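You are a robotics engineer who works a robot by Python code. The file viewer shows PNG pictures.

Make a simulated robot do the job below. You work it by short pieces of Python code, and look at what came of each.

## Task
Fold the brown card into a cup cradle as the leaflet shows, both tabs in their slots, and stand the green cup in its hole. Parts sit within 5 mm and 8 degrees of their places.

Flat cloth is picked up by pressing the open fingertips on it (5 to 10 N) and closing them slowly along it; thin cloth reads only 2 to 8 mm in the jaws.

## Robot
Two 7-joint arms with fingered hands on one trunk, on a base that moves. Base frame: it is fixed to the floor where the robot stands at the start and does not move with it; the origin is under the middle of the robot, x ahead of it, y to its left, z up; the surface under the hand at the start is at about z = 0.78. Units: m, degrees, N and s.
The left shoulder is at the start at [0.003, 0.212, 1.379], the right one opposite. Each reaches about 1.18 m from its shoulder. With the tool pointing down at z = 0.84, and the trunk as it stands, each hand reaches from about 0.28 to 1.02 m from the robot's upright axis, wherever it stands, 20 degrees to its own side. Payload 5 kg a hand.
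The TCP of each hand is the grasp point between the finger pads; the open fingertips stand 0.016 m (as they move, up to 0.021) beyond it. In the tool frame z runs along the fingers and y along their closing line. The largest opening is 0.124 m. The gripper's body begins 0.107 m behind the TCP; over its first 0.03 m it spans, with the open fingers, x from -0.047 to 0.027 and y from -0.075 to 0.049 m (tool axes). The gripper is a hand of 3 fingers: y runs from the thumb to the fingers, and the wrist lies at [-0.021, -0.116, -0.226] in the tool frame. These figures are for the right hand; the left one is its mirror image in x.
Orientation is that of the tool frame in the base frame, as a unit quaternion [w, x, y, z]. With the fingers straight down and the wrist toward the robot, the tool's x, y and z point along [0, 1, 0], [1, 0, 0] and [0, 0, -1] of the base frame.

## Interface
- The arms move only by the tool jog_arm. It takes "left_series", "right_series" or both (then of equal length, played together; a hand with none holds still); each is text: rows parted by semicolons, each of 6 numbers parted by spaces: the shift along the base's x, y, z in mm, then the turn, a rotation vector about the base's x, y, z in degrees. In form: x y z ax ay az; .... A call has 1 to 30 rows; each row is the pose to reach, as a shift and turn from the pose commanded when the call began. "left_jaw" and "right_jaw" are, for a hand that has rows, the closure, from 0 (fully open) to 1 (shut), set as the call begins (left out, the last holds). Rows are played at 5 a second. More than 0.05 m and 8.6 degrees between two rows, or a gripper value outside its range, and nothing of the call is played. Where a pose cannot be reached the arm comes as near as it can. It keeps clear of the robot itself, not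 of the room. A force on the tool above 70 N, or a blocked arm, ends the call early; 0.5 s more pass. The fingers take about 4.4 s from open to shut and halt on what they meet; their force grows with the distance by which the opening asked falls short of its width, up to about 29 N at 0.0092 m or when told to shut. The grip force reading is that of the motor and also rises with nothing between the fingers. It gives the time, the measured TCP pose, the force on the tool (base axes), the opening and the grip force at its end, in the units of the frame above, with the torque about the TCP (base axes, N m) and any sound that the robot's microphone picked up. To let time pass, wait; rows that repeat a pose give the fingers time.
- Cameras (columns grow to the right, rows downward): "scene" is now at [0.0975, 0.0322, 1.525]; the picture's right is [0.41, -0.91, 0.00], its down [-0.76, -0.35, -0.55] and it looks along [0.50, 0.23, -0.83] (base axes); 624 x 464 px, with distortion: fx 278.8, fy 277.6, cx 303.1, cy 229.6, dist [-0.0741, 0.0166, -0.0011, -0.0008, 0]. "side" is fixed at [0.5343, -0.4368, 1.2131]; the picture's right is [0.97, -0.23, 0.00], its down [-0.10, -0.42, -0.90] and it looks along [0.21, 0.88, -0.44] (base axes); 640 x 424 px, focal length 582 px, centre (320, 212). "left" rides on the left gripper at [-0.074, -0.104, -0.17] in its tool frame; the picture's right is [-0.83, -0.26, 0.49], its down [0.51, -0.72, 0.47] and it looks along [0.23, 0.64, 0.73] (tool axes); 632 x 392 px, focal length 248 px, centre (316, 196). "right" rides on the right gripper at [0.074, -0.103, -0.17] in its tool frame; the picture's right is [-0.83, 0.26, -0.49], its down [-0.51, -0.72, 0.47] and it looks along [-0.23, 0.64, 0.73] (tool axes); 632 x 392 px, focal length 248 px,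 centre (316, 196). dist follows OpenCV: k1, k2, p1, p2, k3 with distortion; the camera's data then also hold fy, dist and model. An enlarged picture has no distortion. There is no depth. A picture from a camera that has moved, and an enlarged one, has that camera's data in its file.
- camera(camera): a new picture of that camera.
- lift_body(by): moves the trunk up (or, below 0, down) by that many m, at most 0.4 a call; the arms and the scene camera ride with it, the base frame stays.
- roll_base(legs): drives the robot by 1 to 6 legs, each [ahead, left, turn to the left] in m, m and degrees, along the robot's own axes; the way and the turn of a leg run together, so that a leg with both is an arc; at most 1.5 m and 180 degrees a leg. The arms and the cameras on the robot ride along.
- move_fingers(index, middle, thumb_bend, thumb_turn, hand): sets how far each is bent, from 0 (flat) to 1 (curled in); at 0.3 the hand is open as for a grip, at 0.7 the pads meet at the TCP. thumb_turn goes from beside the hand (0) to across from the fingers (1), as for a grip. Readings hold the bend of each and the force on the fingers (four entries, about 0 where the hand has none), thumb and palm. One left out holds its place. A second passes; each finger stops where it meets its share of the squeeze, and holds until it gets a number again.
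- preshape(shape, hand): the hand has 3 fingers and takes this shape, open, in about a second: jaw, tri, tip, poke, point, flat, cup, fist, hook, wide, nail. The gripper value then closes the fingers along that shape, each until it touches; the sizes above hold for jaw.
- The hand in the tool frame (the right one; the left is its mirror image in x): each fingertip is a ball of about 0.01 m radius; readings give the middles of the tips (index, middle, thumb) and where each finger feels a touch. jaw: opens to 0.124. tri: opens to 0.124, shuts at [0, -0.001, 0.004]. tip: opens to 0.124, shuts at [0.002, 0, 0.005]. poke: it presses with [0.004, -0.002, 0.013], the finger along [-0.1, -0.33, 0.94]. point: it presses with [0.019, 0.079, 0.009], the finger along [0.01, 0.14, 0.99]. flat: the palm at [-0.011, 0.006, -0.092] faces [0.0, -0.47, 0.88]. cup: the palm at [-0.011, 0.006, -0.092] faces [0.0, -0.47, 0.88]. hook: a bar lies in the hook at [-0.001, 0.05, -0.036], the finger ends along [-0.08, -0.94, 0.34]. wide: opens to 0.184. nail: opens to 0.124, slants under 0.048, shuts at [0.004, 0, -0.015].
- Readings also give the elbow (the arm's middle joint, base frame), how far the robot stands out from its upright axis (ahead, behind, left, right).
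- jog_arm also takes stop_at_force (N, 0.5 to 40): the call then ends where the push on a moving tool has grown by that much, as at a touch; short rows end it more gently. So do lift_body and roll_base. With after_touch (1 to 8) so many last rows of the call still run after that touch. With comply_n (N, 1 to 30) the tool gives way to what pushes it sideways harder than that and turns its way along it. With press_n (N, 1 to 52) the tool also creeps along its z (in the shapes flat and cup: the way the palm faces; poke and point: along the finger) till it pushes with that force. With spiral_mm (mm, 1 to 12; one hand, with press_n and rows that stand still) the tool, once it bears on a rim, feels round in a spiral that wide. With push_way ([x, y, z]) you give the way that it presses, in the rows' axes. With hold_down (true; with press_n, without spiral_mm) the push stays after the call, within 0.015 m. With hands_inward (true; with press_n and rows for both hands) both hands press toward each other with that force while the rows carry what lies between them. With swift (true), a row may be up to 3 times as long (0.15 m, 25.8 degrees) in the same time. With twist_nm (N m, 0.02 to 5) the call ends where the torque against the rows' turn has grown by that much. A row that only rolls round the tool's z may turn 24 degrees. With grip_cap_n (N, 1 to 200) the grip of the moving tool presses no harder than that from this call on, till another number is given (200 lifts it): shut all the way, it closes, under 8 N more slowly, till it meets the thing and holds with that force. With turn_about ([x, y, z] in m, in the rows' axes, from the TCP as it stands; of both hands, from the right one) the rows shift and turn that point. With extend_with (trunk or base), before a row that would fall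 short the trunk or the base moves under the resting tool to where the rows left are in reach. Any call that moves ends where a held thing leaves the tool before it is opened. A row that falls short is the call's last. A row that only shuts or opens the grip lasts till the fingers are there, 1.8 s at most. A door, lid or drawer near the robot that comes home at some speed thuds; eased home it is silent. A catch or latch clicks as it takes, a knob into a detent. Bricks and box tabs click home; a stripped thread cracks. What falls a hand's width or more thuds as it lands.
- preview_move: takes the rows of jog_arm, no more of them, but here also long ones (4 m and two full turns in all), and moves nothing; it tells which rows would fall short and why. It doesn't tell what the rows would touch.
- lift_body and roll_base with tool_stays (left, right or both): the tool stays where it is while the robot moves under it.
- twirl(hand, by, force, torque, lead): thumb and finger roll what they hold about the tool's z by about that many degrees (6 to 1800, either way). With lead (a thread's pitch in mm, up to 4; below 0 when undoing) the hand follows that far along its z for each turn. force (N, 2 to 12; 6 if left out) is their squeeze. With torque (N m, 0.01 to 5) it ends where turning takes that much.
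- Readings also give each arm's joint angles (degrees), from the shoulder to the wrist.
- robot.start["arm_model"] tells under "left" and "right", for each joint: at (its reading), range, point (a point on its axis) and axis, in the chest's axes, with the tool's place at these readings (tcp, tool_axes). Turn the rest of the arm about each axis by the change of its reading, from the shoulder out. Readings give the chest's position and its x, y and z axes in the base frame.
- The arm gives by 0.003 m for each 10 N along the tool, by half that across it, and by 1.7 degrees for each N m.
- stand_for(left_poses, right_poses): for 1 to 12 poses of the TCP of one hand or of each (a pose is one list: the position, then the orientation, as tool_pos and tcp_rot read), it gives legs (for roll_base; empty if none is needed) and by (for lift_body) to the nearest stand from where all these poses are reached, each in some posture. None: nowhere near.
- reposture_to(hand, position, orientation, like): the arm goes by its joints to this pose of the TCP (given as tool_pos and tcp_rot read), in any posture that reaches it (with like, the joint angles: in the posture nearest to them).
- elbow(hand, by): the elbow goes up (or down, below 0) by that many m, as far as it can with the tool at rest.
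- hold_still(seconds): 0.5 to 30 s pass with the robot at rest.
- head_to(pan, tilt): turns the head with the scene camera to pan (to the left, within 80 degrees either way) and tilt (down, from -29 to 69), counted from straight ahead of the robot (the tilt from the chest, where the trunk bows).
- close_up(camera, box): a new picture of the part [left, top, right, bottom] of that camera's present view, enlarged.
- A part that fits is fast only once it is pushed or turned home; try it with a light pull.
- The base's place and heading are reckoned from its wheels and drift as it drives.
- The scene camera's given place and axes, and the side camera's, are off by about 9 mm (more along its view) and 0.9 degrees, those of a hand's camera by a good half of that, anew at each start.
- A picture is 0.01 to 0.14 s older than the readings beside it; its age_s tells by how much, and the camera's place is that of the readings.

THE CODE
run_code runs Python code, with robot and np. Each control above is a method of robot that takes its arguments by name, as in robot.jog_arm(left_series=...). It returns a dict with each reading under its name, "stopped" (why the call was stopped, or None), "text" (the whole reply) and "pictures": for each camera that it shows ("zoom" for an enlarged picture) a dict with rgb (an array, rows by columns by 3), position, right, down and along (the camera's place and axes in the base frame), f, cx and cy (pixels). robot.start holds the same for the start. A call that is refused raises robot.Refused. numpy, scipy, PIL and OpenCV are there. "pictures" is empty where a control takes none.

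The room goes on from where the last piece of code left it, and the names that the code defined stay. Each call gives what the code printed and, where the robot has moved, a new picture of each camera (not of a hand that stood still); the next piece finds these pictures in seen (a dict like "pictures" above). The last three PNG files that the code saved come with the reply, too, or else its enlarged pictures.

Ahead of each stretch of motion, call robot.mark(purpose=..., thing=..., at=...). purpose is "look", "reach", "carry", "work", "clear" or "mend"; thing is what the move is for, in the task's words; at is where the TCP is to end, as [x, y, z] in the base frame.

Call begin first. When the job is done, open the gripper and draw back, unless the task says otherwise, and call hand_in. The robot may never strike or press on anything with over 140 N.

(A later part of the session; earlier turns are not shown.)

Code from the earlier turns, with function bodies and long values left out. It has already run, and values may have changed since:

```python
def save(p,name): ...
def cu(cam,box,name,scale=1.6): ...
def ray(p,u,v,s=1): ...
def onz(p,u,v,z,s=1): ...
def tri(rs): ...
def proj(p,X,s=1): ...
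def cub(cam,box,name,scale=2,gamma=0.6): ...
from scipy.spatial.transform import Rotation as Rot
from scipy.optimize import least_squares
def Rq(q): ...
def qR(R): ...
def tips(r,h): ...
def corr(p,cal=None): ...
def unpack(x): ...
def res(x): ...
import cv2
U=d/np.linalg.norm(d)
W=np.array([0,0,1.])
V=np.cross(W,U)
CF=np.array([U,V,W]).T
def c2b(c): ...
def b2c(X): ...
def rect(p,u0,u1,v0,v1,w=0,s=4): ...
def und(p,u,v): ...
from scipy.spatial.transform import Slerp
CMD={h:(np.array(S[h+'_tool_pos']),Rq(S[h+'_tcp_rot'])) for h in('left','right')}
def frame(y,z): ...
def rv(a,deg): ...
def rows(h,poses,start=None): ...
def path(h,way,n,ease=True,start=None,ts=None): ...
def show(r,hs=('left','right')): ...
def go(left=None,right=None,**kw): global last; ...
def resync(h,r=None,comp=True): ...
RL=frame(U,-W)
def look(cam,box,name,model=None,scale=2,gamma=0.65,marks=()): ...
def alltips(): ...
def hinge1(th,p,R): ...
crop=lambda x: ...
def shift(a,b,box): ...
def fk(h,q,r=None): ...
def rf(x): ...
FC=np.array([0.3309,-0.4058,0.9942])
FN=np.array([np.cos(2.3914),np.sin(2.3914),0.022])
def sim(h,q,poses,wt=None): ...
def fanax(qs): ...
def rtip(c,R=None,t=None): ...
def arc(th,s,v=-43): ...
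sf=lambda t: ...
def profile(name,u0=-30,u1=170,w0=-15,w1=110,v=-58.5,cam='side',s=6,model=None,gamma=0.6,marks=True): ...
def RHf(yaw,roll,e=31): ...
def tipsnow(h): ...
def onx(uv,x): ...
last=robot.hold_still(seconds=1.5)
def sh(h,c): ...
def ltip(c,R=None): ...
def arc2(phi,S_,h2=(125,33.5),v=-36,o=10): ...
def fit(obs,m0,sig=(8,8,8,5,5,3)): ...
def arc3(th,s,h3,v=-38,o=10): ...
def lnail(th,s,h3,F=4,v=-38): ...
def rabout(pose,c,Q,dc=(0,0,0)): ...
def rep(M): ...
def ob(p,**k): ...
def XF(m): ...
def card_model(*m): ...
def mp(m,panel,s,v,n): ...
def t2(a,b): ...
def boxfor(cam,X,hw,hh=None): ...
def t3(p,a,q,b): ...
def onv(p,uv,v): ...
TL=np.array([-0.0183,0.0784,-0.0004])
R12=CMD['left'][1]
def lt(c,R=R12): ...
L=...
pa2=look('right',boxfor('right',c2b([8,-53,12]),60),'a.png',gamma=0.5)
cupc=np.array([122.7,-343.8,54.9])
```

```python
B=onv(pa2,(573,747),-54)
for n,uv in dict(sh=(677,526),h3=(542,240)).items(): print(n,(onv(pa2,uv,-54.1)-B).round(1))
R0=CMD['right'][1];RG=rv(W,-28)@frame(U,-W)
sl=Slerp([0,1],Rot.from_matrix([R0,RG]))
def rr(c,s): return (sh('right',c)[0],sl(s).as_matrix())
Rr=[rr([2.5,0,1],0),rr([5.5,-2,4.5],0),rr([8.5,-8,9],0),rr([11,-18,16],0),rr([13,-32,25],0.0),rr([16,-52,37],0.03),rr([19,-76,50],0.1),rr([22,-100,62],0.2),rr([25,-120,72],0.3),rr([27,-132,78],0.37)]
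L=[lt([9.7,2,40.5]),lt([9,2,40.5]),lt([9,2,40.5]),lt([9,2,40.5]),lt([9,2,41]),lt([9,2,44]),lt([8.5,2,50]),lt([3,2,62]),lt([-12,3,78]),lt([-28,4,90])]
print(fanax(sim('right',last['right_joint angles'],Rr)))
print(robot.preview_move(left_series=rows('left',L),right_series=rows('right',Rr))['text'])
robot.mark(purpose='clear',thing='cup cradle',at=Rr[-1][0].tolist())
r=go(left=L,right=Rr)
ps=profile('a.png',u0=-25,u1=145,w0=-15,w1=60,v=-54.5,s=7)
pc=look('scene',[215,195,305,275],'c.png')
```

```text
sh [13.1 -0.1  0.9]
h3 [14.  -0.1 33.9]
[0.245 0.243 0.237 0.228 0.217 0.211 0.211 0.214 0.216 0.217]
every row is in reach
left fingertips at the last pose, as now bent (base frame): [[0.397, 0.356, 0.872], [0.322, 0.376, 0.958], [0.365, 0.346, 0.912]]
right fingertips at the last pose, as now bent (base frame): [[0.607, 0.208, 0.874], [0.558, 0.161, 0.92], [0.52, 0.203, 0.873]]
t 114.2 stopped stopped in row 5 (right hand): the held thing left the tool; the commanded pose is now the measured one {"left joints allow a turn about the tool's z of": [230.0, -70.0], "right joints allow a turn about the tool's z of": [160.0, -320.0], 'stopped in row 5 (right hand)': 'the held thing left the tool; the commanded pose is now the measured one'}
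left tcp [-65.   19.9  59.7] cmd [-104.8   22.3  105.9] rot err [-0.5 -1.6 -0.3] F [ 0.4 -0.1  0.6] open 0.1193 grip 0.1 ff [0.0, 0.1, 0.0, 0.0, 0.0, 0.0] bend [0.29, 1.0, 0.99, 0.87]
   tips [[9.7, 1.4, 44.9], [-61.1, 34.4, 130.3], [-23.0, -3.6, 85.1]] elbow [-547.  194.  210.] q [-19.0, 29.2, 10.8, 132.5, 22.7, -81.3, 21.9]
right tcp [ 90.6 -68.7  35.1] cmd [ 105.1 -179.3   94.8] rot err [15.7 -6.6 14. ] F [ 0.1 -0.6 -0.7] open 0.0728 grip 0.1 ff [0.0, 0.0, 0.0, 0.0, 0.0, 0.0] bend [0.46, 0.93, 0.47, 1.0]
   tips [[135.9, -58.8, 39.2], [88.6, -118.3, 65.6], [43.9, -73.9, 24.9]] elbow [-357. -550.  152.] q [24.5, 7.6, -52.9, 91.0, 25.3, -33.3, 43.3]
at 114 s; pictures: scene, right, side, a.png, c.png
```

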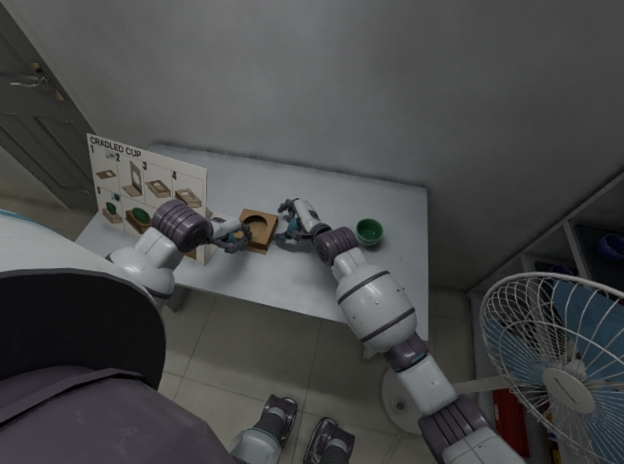

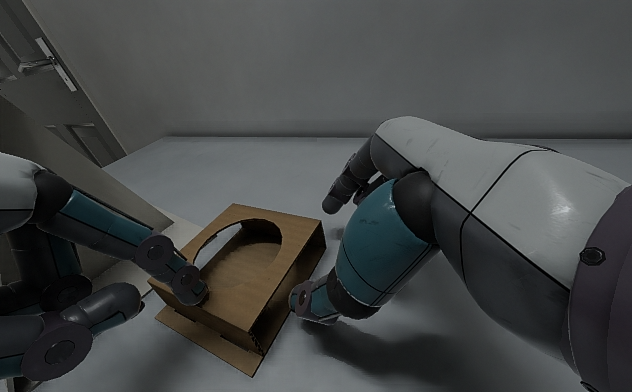

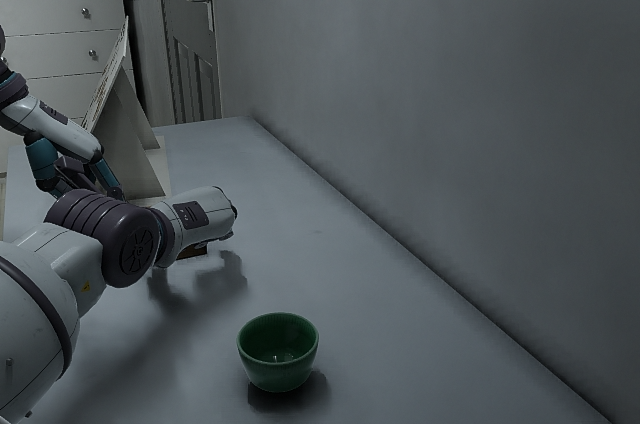

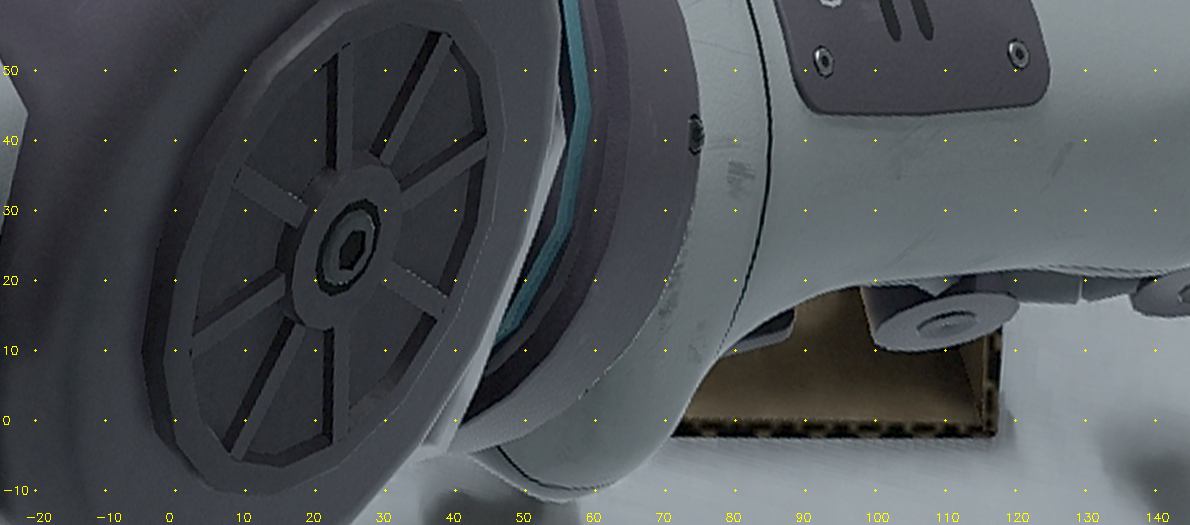

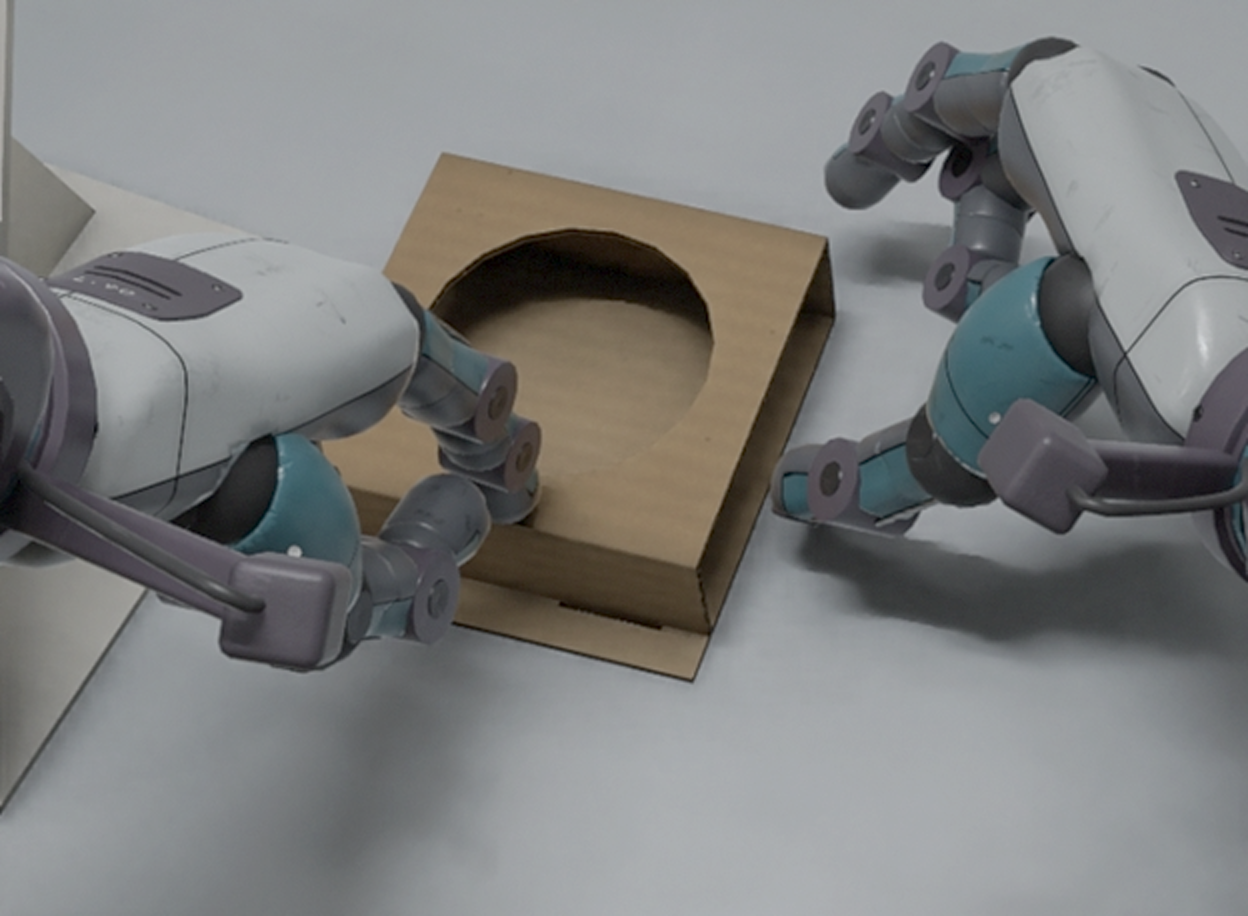

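```python
for h in ('left','right'): CMD[h]=(np.array(last[h+'_tool_pos']),Rq(last[h+'_tcp_rot']))
pa=look('right',[130,190,350,390],'a.png',gamma=0.5)
pb=look('left',[250,80,390,215],'b.png',gamma=0.5)
pa2=look('right',boxfor('right',c2b([8,-40,12]),55),'c.png',gamma=0.5)
```

```text
at 114 s; pictures: a.png, b.png, c.png
```

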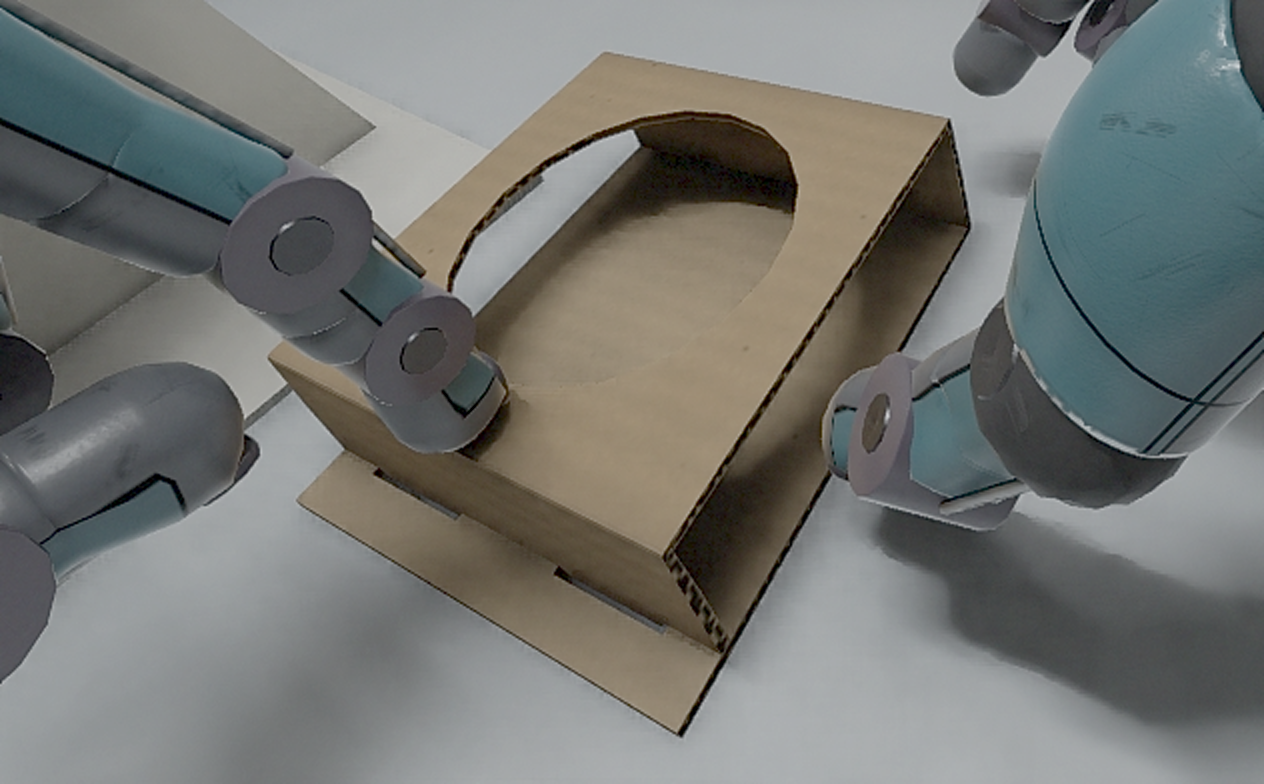

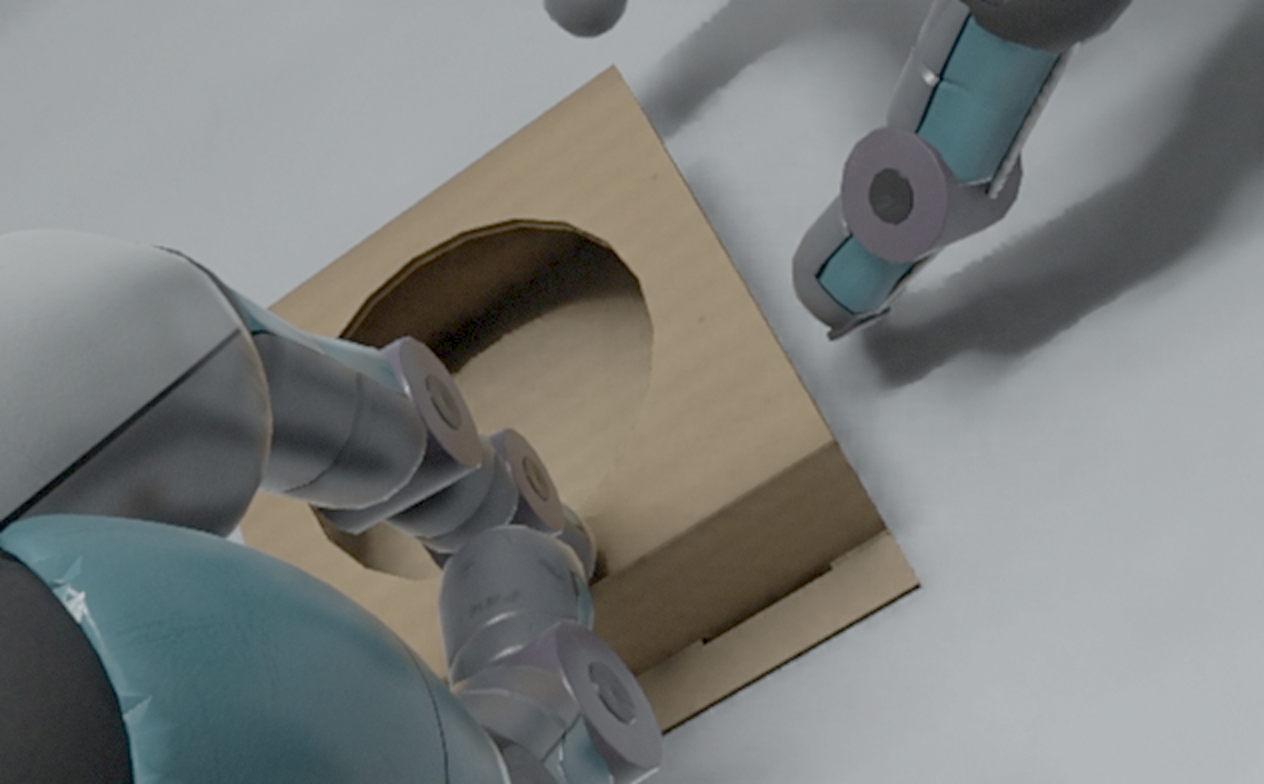

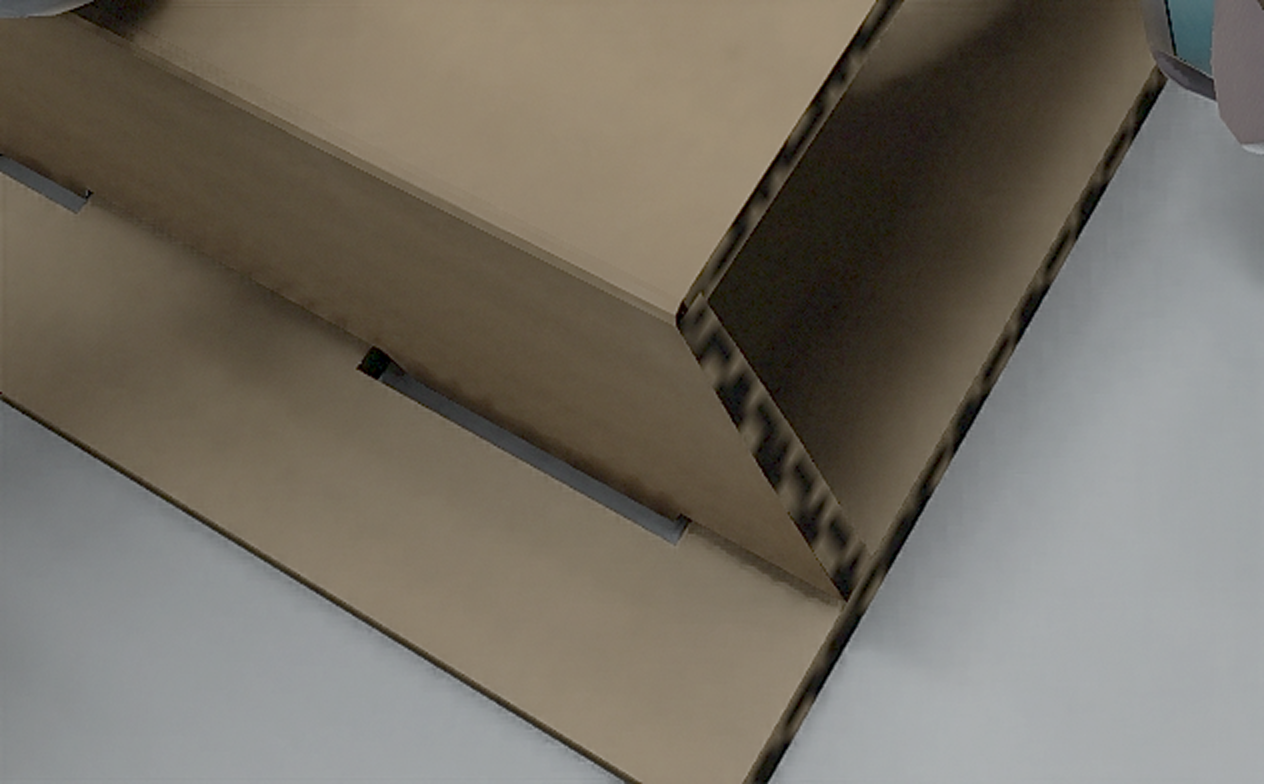

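```python
b0,e=t3(pa,(679,731),pb,(917,583));print('base',b0,e)
for n,(a,b) in dict(h3=((665,551),(833,437)),sh=((722,651),(886,529)),h2=((947,119),(612,65))).items():
    X,e=t3(pa,a,pb,b);print(n,(X-b0).round(1),e)
M=fit(ob(pa,bR=(679,731),bL=(297,499),sR=(722,651),sL=(344,448),h3R=(663,556),h3L=(268,359),h2R=(947,119),h2L=(604,52),h1R=(966,226)),[88,92,90,-6,4.5,-1,0],[20,20,20,20,20,10,3])
M2=fit(ob(pc,bR=(692,678),sR=(708,629),h3R=(697,568),h2R=(826,237),h2L=(442,152),h1R=(832,318)),[88,92,90,-6,4.5,-1,0],[20,20,20,20,20,10,1])
print(mp(M,2,55.4,0,-1.5),mp(M2,2,55.4,0,-1.5))
# cup silhouette -> profile
def cupmask(p):
    a=np.asarray(p['rgb']).astype(float);a=cv2.GaussianBlur(a,(0,0),1.0)
    m=((a[...,1]-a[...,0])/(a.sum(2)+12)>0.085).astype('uint8')
    m=cv2.morphologyEx(m,cv2.MORPH_CLOSE,np.ones((5,5),'uint8'))
    cs,_=cv2.findContours(m,cv2.RETR_EXTERNAL,cv2.CHAIN_APPROX_NONE);return cv2.convexHull(max(cs,key=cv2.contourArea))
pS=look('side',[215,295,345,410],'a.png',gamma=0.6);pC=look('scene',[345,210,395,255],'b.png',gamma=0.6)
rimS=[(321,340),(350,248),(430,180),(530,138),(640,127),(760,143),(860,196),(927,305),(900,393),(820,463),(720,504),(600,516),(480,497),(380,440)]
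rimC=[(331,380),(355,285),(430,203),(570,164),(700,187),(800,245),(870,325),(899,425),(865,540),(780,605),(660,633),(520,610),(420,545),(352,460)]
def circfit(obs,x0,fixr=None,fixw=None):
    def rs(x):
        r=x[3] if fixr is None else fixr;w=x[2] if fixw is None else fixw
        o=[]
        for p,pts in obs:
            for uv in pts:
                O_,d=ray(p,*uv,2);oc=b2c(O_);dc=d@CF;q=oc+dc*(w-oc[2])/dc[2];o.append(np.hypot(q[0]-x[0],q[1]-x[1])-r)
        return o
    s=least_squares(rs,x0);return s.x.round(1),np.abs(s.fun).max().round(2)
print(circfit([(pS,rimS),(pC,rimC)],[122,-344,55,41]))
cx_=circfit([(pS,rimS),(pC,rimC)],[122,-344,55,41])[0]
silS=np.array([(321,340),(331,400),(350,470),(380,550),(410,612),(450,660),(500,693),(560,713),(630,719),(700,710),(760,686),(810,650),(850,598),(878,535),(903,440),(921,360),(927,305),(860,196),(640,127),(430,180)],'f4')
c1=circfit([(pS,rimS)],cx_,fixw=cx_[2])[0]
for w in range(52,-4,-5):
    for r_ in np.arange(43,10,-0.2):
        if all(cv2.pointPolygonTest(silS,tuple(float(x) for x in proj(pS,c2b([c1[0]+r_*np.cos(t),c1[1]+r_*np.sin(t),w]),2)),True)>-1.5 for t in np.radians(np.arange(140,365,5))): break
    print(w,round(r_,1),end='; ')
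```

```text
base [ -6.8213 -52.0607  -2.9503] [0.31 0.31]
h3 [14.6 -0.9 36.1] [0.51 0.51]
sh [13.4 -0.3  0.9] [0.47 0.47]
h2 [124.9  -2.3  37.1] [0.56 0.56]
[87.3 92.6 89.4 -6.   5.1 -0.8 -0.2] [-0.1 -0.3 -0.5 -0.6  0.1 -0.1 -0.2 -0.1  0.1 -0.2  0.1 -0.3  0.4  0.6 -0.5  0.5  0.3  0.3 -0.2]
[86.5 92.7 91.5 -6.7  5.  -0.9 -0.1] [-0.1  0.   0.   0.4  0.1 -0.6 -0.1  0.1 -0.3  0.   0.2  0.  -0. ]
[64.7807  4.1451 34.7824] [64.4801  3.8296 35.6321]
(array([ 122.2, -344.2,   55.4,   41.8]), np.float64(1.2))
52 39.6; 47 40.6; 42 39.8; 37 38.8; 32 37.8; 27 36.8; 22 35.6; 17 34.0; 12 31.8; 7 27.6; 2 22.4; -3 17.2;
at 114 s; pictures: a.png, b.png
```

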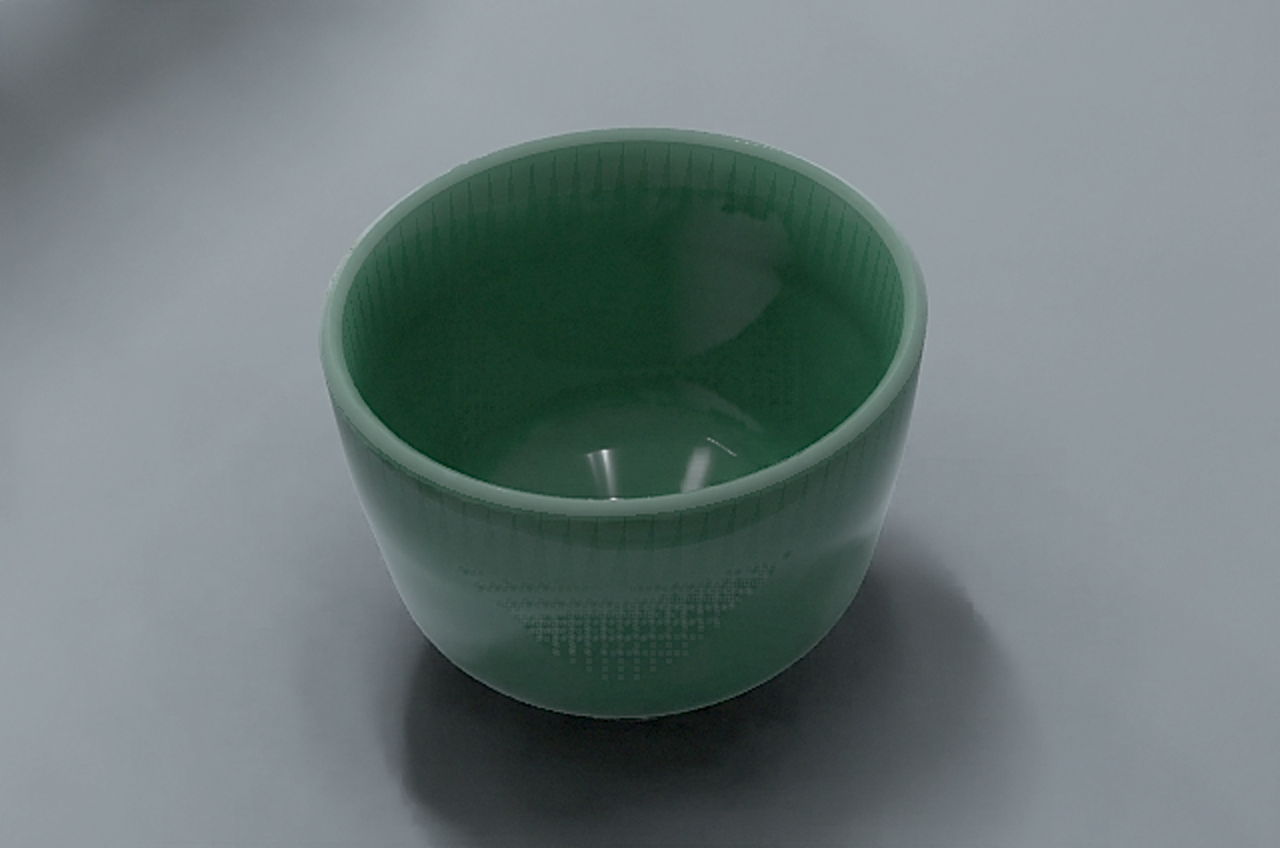

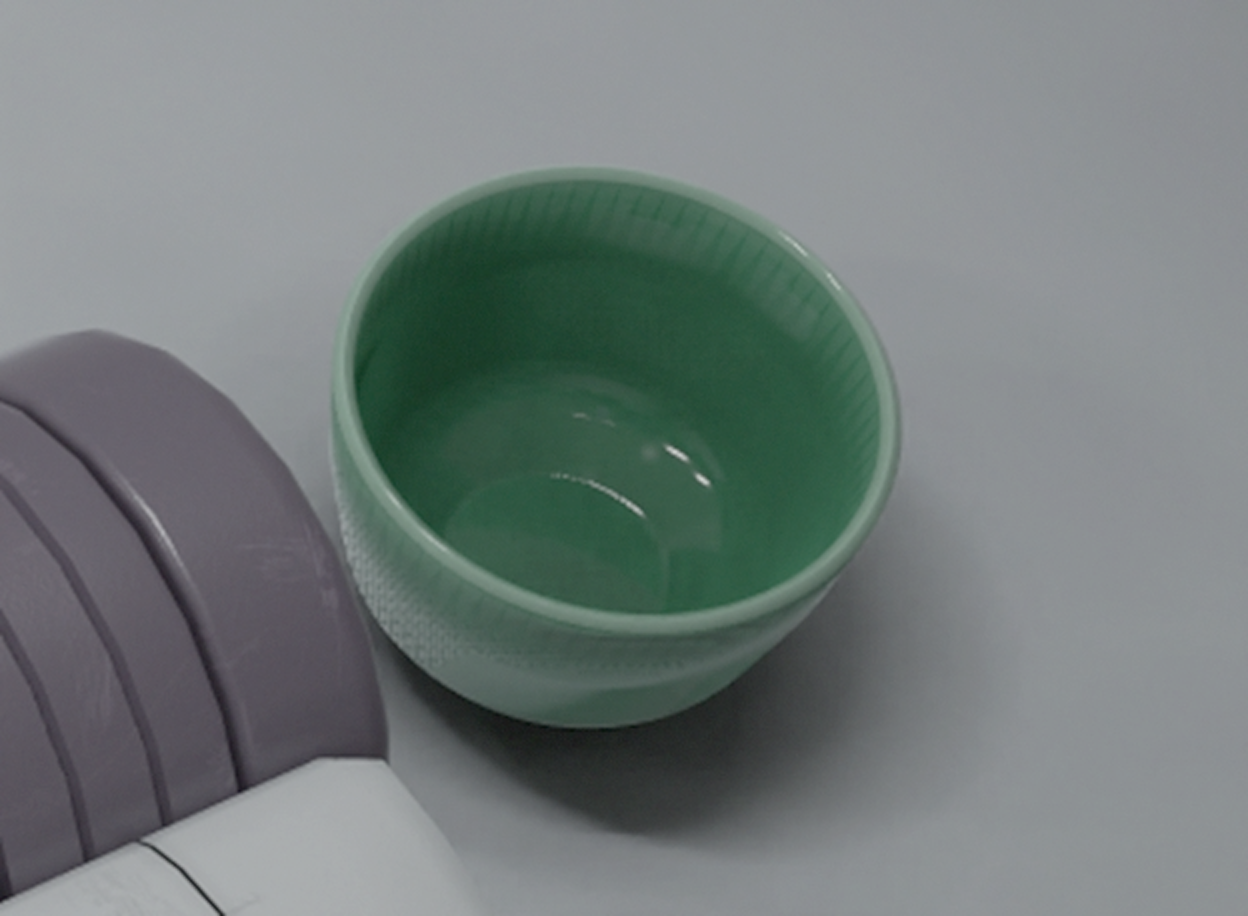

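```python
print('left start',robot.start['left_tool_pos'],b2c(robot.start['left_tool_pos']),robot.start['left_tcp_rot'],robot.start['left_elbow'],robot.start['left_joint angles'],robot.start.get('stands out'))
for c_,p_ in (([-85,10,70],0),([-85,10,70],-10),([-100,10,60],0),([-75,10,60],5)):
    L=path('left',[lt([6,2,62]),lt([-30,5,76],rv(V,7)@RL),lt(c_,rv(V,p_)@RL)],9)
    q=sim('left',last['left_joint angles'],L)[-1];print(c_,p_,q.round(),fk('left',q)[0][3][0].round(3))
cupc=np.array([122.4,-344.0,55.2])
def rg(c,R,off=(-0.0025,0.0008,0)): return (c2b(c)-R@np.array(off),R)
sl=Slerp([0,1],Rot.from_matrix([CMD['right'][1],RG]))
Rr=path('right',[(c2b([98,-110,62]),sl(0.1).as_matrix()),(c2b([112,-225,108]),sl(0.6).as_matrix()),(c2b([119,-320,108]),sl(0.96).as_matrix()),rg([121,-344,88],RG)],13)
qs=sim('right',last['right_joint angles'],Rr);print(fanax(qs),qs[-1].round())
RP=rv(W,15)@frame(U,-W)
P2=path('right',[rg([121,-344,53],RG),rg([118,-325,100],RG),rg([70,-30,120],RP),rg([63,4,100],RP),rg([63,4,56],RP),rg([63,4,130],RP)],30,start=Rr[-1])
q2=sim('right',qs[-1],P2);print(fanax(q2),np.round(q2[24]),np.round(q2[-1]))
```

```text
left start [0.4295, 0.5459, 1.0534] [ 37.5232 184.6193 271.7379] [-0.001, 0.707, 0.708, -0.001] [-0.0467, 0.5308, 1.0213] [-5.4, 38.7, 38.3, 126.2, 52.2, -91.5, -1.2] [0.786, 0.26, 0.636, 0.304]
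[-85, 10, 70] 0 [-41.  21.  17. 143.  15. -62.  19.] [-0.299  0.394  1.055]
[-85, 10, 70] -10 [-45.  16.  17. 140.  10. -45.  17.] [-0.336  0.351  1.07 ]
[-100, 10, 60] 0 [-43.  20.  17. 142.  15. -59.  19.] [-0.315  0.384  1.065]
[-75, 10, 60] 5 [-36.  24.  16. 141.  18. -70.  20.] [-0.266  0.415  1.039]
[0.224 0.222 0.223 0.225 0.225 0.223 0.219 0.214 0.208 0.201 0.195 0.191 0.189] [ 29.   8. -45. 104. -11. -96.  59.]
[0.191 0.194 0.195 0.195 0.194 0.194 0.195 0.195 0.196 0.198 0.201 0.206 0.211 0.218 0.224 0.232 0.239 0.246 0.252 0.257 0.271 0.28  0.281 0.283 0.283 0.282
 0.281 0.28  0.279 0.278] [ 34. -10. -65.  87.  -4. -79.  44.] [ 37. -11. -64.  92.  -2. -87.  42.]
at 114 s; pictures: none, as the robot has not moved
```

```python
Rl=rv(V,14)@RL
L=path('left',[lt([7,2,57],CMD['left'][1]),lt([-25,4,68],Rl),lt([-88,8,60],Rl)],13)
q=sim('left',last['left_joint angles'],L)[-1];print(q.round(),fk('left',q)[0][3][0].round(3))
print(robot.preview_move(left_series=rows('left',L),right_series=rows('right',Rr))['text'])
robot.mark(purpose='reach',thing='green cup',at=Rr[-1][0].tolist())
r=go(left=L,right=Rr,right_jaw=0.0)
if r['stopped'] is None:
    last=robot.preshape(shape='jaw',hand='right');show(last,('right',));print(last['right_fingertips'])
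pa=look('right',[150,170,420,392],'a.png',gamma=0.55)
ps=profile('b.png',u0=-25,u1=145,w0=-15,w1=60,v=-53.5,s=7)
```

```text
[-32.  27.  16. 142.  24. -83.  22.] [-0.231  0.441  1.03 ]
every row is in reach
left fingertips at the last pose, as now bent (base frame): [[0.334, 0.349, 0.841], [0.265, 0.37, 0.931], [0.306, 0.34, 0.883]]
right fingertips at the last pose, as now bent (base frame): [[0.649, 0.029, 0.865], [0.597, 0.032, 0.927], [0.559, 0.058, 0.867]]
t 117.9 stopped None {"left joints allow a turn about the tool's z of": [250.0, -70.0], "right joints allow a turn about the tool's z of": [60.0, -260.0]}
left tcp [-164.6   26.6   79.8] cmd [-164.2   26.3   78.6] rot err [ 0.1 -0.2  0.4] F [ 0.2 -0.5  0.4] open 0.1193 grip 0.1 ff [0.0, 0.0, 0.0, 0.1, 0.1, 0.0] bend [0.28, 1.0, 0.99, 0.87]
   tips [[-89.7, 8.6, 60.8], [-156.7, 40.6, 150.2], [-120.9, 3.4, 102.4]] elbow [-629.  199.  246.] q [-31.8, 27.4, 16.2, 142.1, 23.4, -82.9, 22.4]
right tcp [ 121.2 -341.    89.9] cmd [ 121.5 -341.4   88. ] rot err [ 0.  -0.   0.1] F [-0.7  0.1 -0.1] open 0.1188 grip 0.1 ff [0.1, 0.0, 0.1, 0.1, 0.0, 0.0] bend [0.3, 0.93, 0.33, 0.97]
   tips [[183.5, -375.3, 87.0], [112.2, -351.0, 146.6], [56.8, -306.6, 88.2]] elbow [-296. -603.  189.] q [34.2, 12.5, -50.9, 104.0, -5.0, -97.6, 65.7]
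t 118.8 stopped None {}
right tcp [ 121.5 -340.3   88.3] cmd [ 121.5 -341.4   88. ] rot err [ 0.  -0.   0.1] F [ 0.2 -0.1  0.2] open 0.116 grip 0.1 ff [0.1, 0.1, 0.0, 0.1, 0.1, 0.0] bend [0.31, 0.33, 0.33, 0.97]
   tips [[187.4, -366.6, 84.6], [173.8, -385.3, 83.1], [57.0, -306.0, 86.6]] elbow [-296. -603.  189.] q [34.2, 12.5, -50.9, 103.9, -5.0, -97.5, 65.8]
[[0.0077, 0.0706, 0.0037], [-0.0153, 0.0673, 0.0052], [0.0002, -0.073, 0.0017]]
at 119 s; pictures: scene, right, left, side, a.png, b.png
```

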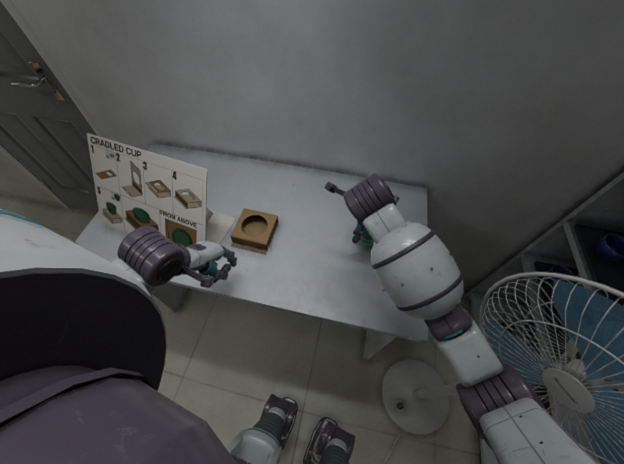

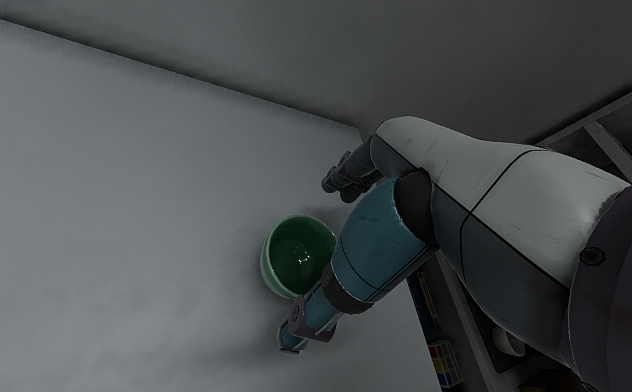

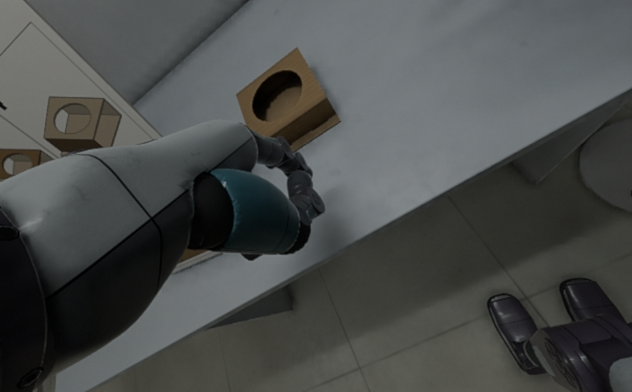

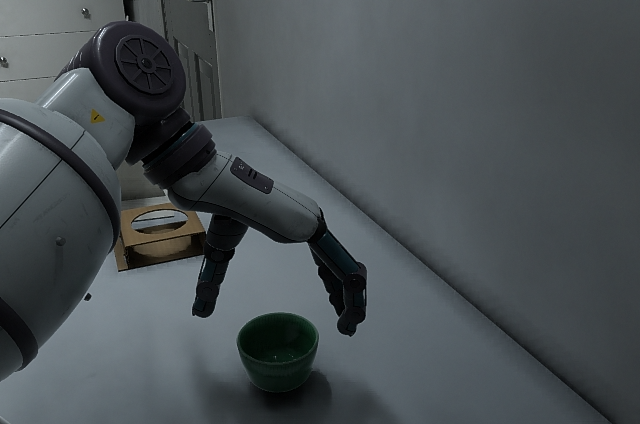

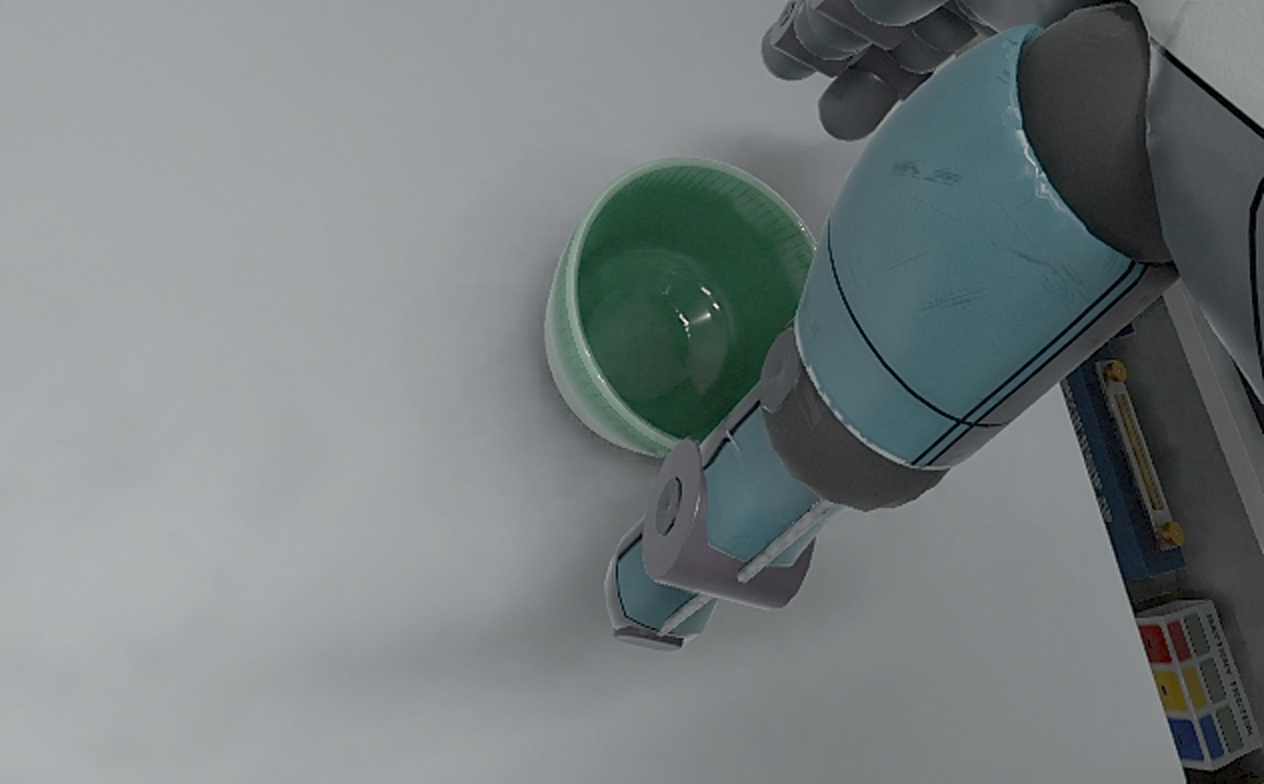

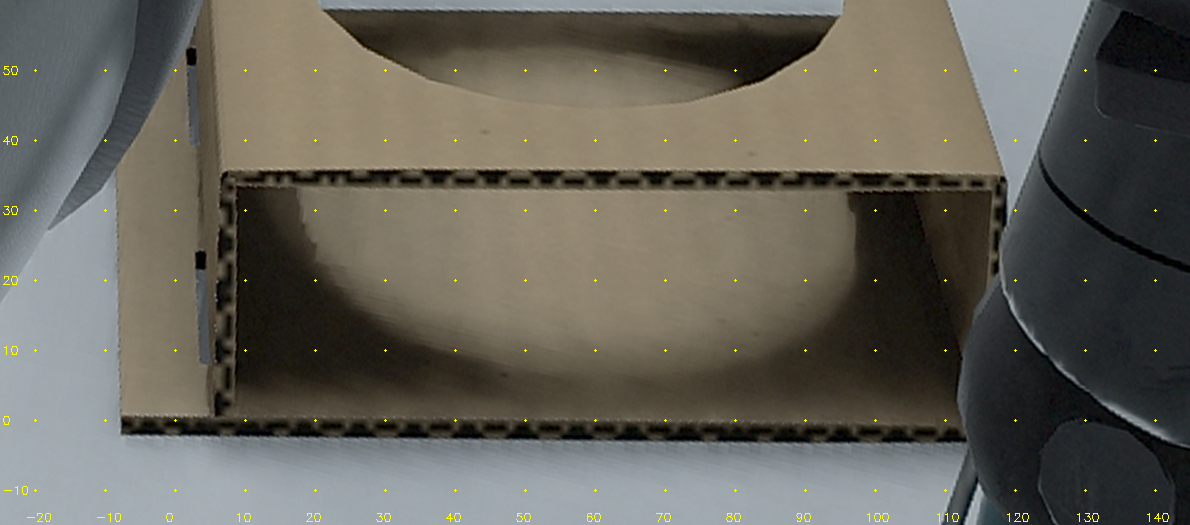

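```python
rimA=[(563,280),(578,222),(615,178),(685,156),(740,167),(790,205),(812,238),(572,340),(600,395),(650,440)]
print(circfit([(pa,rimA)],[122,-344,55,41],fixr=41.6),circfit([(pa,rimA)],[122,-344,55,41],fixw=55.2),circfit([(pa,rimA),(pS,rimS),(pC,rimC)],[122,-344,55,41]))
print(fanax([last['right_joint angles']]),last['right_elbow'])
pS2=look('side',[170,230,400,410],'a.png',gamma=0.5,marks=list(tips(last,'right')))
pF=look('scene',[400,270,624,464],'b.png',gamma=0.6)
Pg=path('right',[rg([121,-344,54],RG)],4);print(fanax(sim('right',last['right_joint angles'],Pg)))
```

```text
(array([ 121.5, -345.8,   55.5,   41. ]), np.float64(0.68)) (array([ 121.6, -345.9,   55. ,   41.7]), np.float64(0.68)) (array([ 121.8, -344.8,   56. ,   41.6]), np.float64(1.23))
[0.145] [0.241, -0.2879, 0.9707]
[0.146 0.148 0.15  0.151]
at 122 s; pictures: a.png, b.png
```

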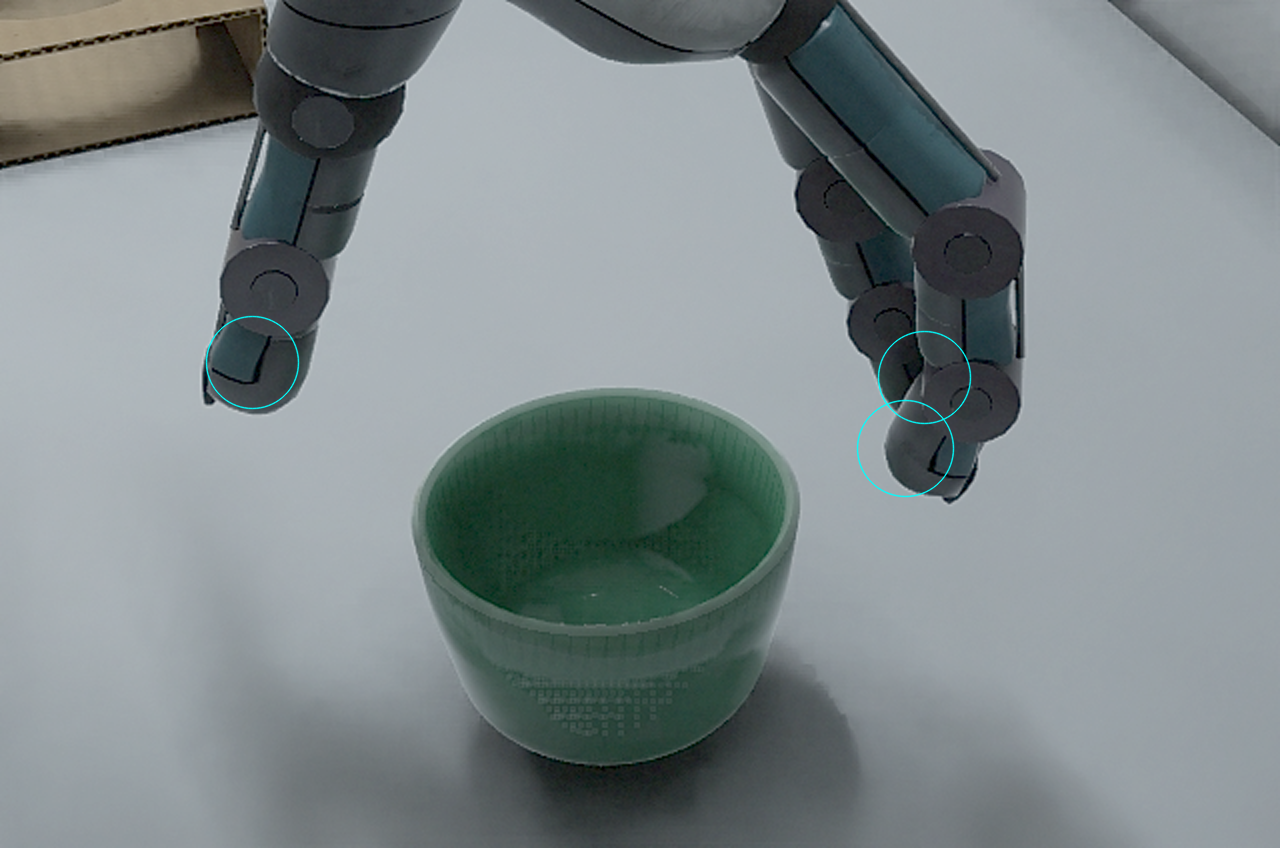

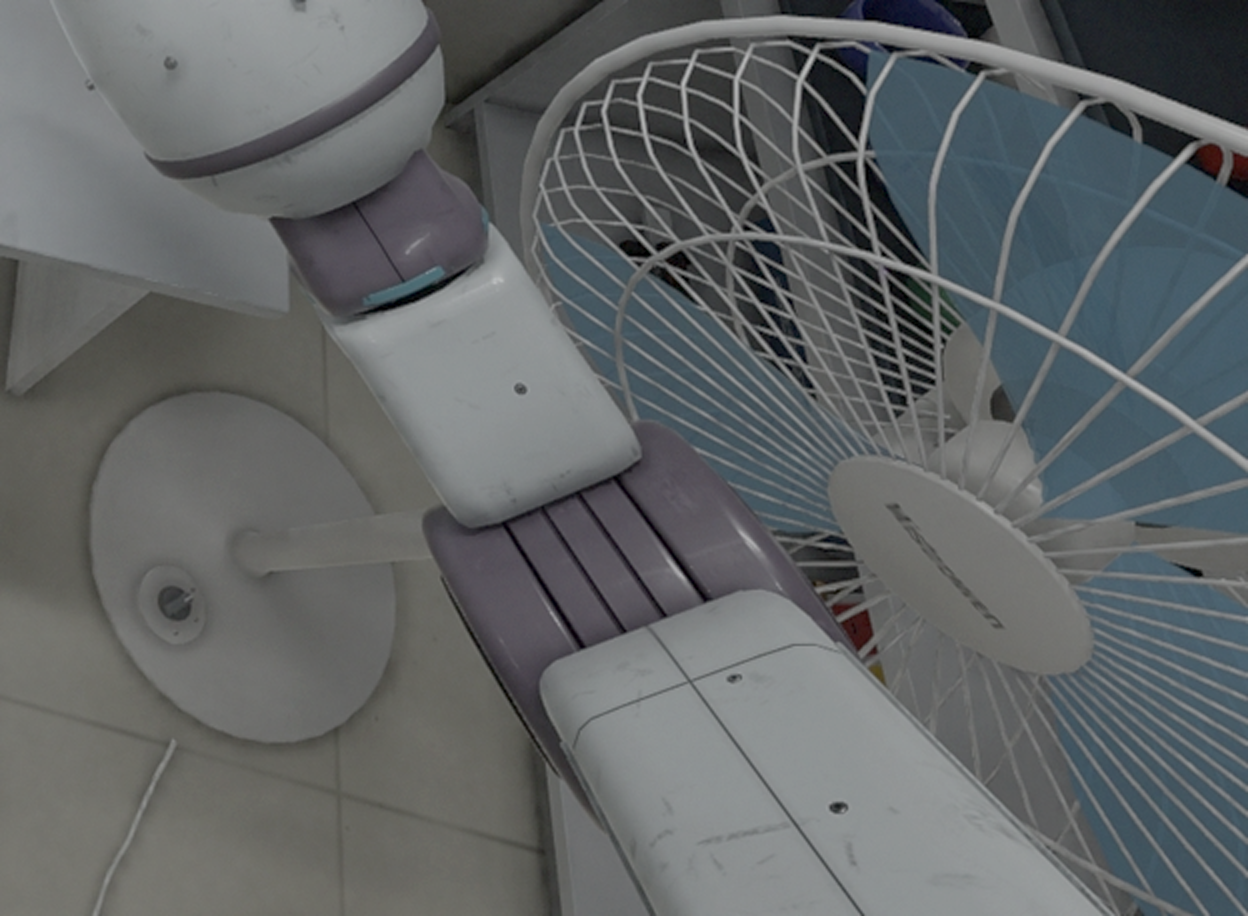

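```python
RG2=rv(W,-37)@frame(U,-W)
Pg=path('right',[rg([121,-345.5,55.5],RG2)],4);print(fanax(sim('right',last['right_joint angles'],Pg)),sim('right',last['right_joint angles'],Pg)[-1].round())
print(robot.preview_move(right_series=rows('right',Pg))['text'])
robot.mark(purpose='reach',thing='green cup',at=Pg[-1][0].tolist())
r=go(right=Pg,right_jaw=0.12,grip_cap_n=10)
print(fanax([last['right_joint angles']]))
if r['stopped'] is None and fanax([last['right_joint angles']])[0]>0.145 and max(r['right_finger forces'])<1:
    r=go(right=[Pg[-1]],right_jaw=1.0,grip_cap_n=10);print(fanax([last['right_joint angles']]),r['right_fingertips'])
pS2=look('side',[170,230,400,410],'a.png',gamma=0.5)
pa=look('right',[200,150,420,370],'b.png',gamma=0.55)
```

```text
[0.149 0.156 0.162 0.167] [ 32.  10. -51.  99. -10. -99.  73.]
every row is in reach
right fingertips at the last pose, as now bent (base frame): [[0.672, 0.018, 0.834], [0.663, -0.005, 0.833], [0.541, 0.075, 0.836]]
t 124.9 stopped None {"right joints allow a turn about the tool's z of": [60.0, -260.0]}
left tcp [-163.    25.9   77.1] cmd [-164.2   26.3   78.6] rot err [ 0.1 -0.2  0.4] F [-0.6  0.6  0.2] open 0.1193 grip 0.0 ff [0.1, 0.0, 0.1, 0.1, 0.0, 0.0] bend [0.28, 1.0, 0.99, 0.87]
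   tips [[-88.1, 7.9, 58.1], [-155.1, 39.9, 147.5], [-119.3, 2.7, 99.7]] elbow [-629.  199.  246.] q [-31.8, 27.4, 16.1, 142.0, 23.3, -82.8, 22.4]
right tcp [ 121.2 -342.4   55.3] cmd [ 121.9 -343.    55.5] rot err [ 0.1 -0.2 -0. ] F [ 0.1 -1.   0.2] open 0.114 grip 0.0 ff [0.0, 0.1, 0.1, 0.0, 0.0, 0.0] bend [0.34, 0.35, 0.34, 0.98]
   tips [[175.5, -372.8, 48.6], [162.9, -393.9, 50.1], [69.2, -302.6, 51.3]] elbow [-302. -579.  181.] q [32.2, 9.9, -50.3, 99.5, -10.1, -98.7, 72.5]
[0.168]
t 127.2 stopped None {'left_mean force': [0.08, 0.1, 0.07], 'right_mean force': [-0.03, -0.08, -0.07], 'right_touch': [None, [-0.0133, 0.0415, 0.0044], [0.0008, -0.0396, 0.0008]], "right joints allow a turn about the tool's z of": [60.0, -260.0]}
left tcp [-163.    25.8   77.2] cmd [-164.2   26.3   78.6] rot err [ 0.1 -0.2  0.4] F [-0.6 -0.5  0. ] open 0.1193 grip 0.0 ff [0.0, 0.0, 0.0, 0.0, 0.2, 0.0] bend [0.28, 1.0, 0.99, 0.87]
   tips [[-88.1, 7.8, 58.2], [-155.1, 39.8, 147.6], [-119.3, 2.6, 99.8]] elbow [-632.  196.  247.] q [-31.8, 27.4, 16.1, 142.0, 23.3, -82.8, 22.4]
right tcp [ 121.3 -342.6   55.5] cmd [ 121.9 -343.    55.5] rot err [ 0.1 -0.2  0.1] F [ 0.2 -0.5 -0.4] open 0.0864 grip 10.0 ff [0.0, 5.6, 0.1, 0.0, 5.5, 0.0] bend [0.36, 0.46, 0.45, 0.99]
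   tips [[174.7, -372.3, 48.3], [149.8, -384.1, 51.2], [83.8, -313.2, 51.7]] elbow [-303. -580.  181.] q [32.2, 9.9, -50.3, 99.6, -10.1, -98.7, 72.5]
[0.168] [[0.0082, 0.0605, 0.0074], [-0.0161, 0.0476, 0.0044], [0.001, -0.0477, 0.0037]]
at 127 s; pictures: scene, right, side, a.png, b.png
```

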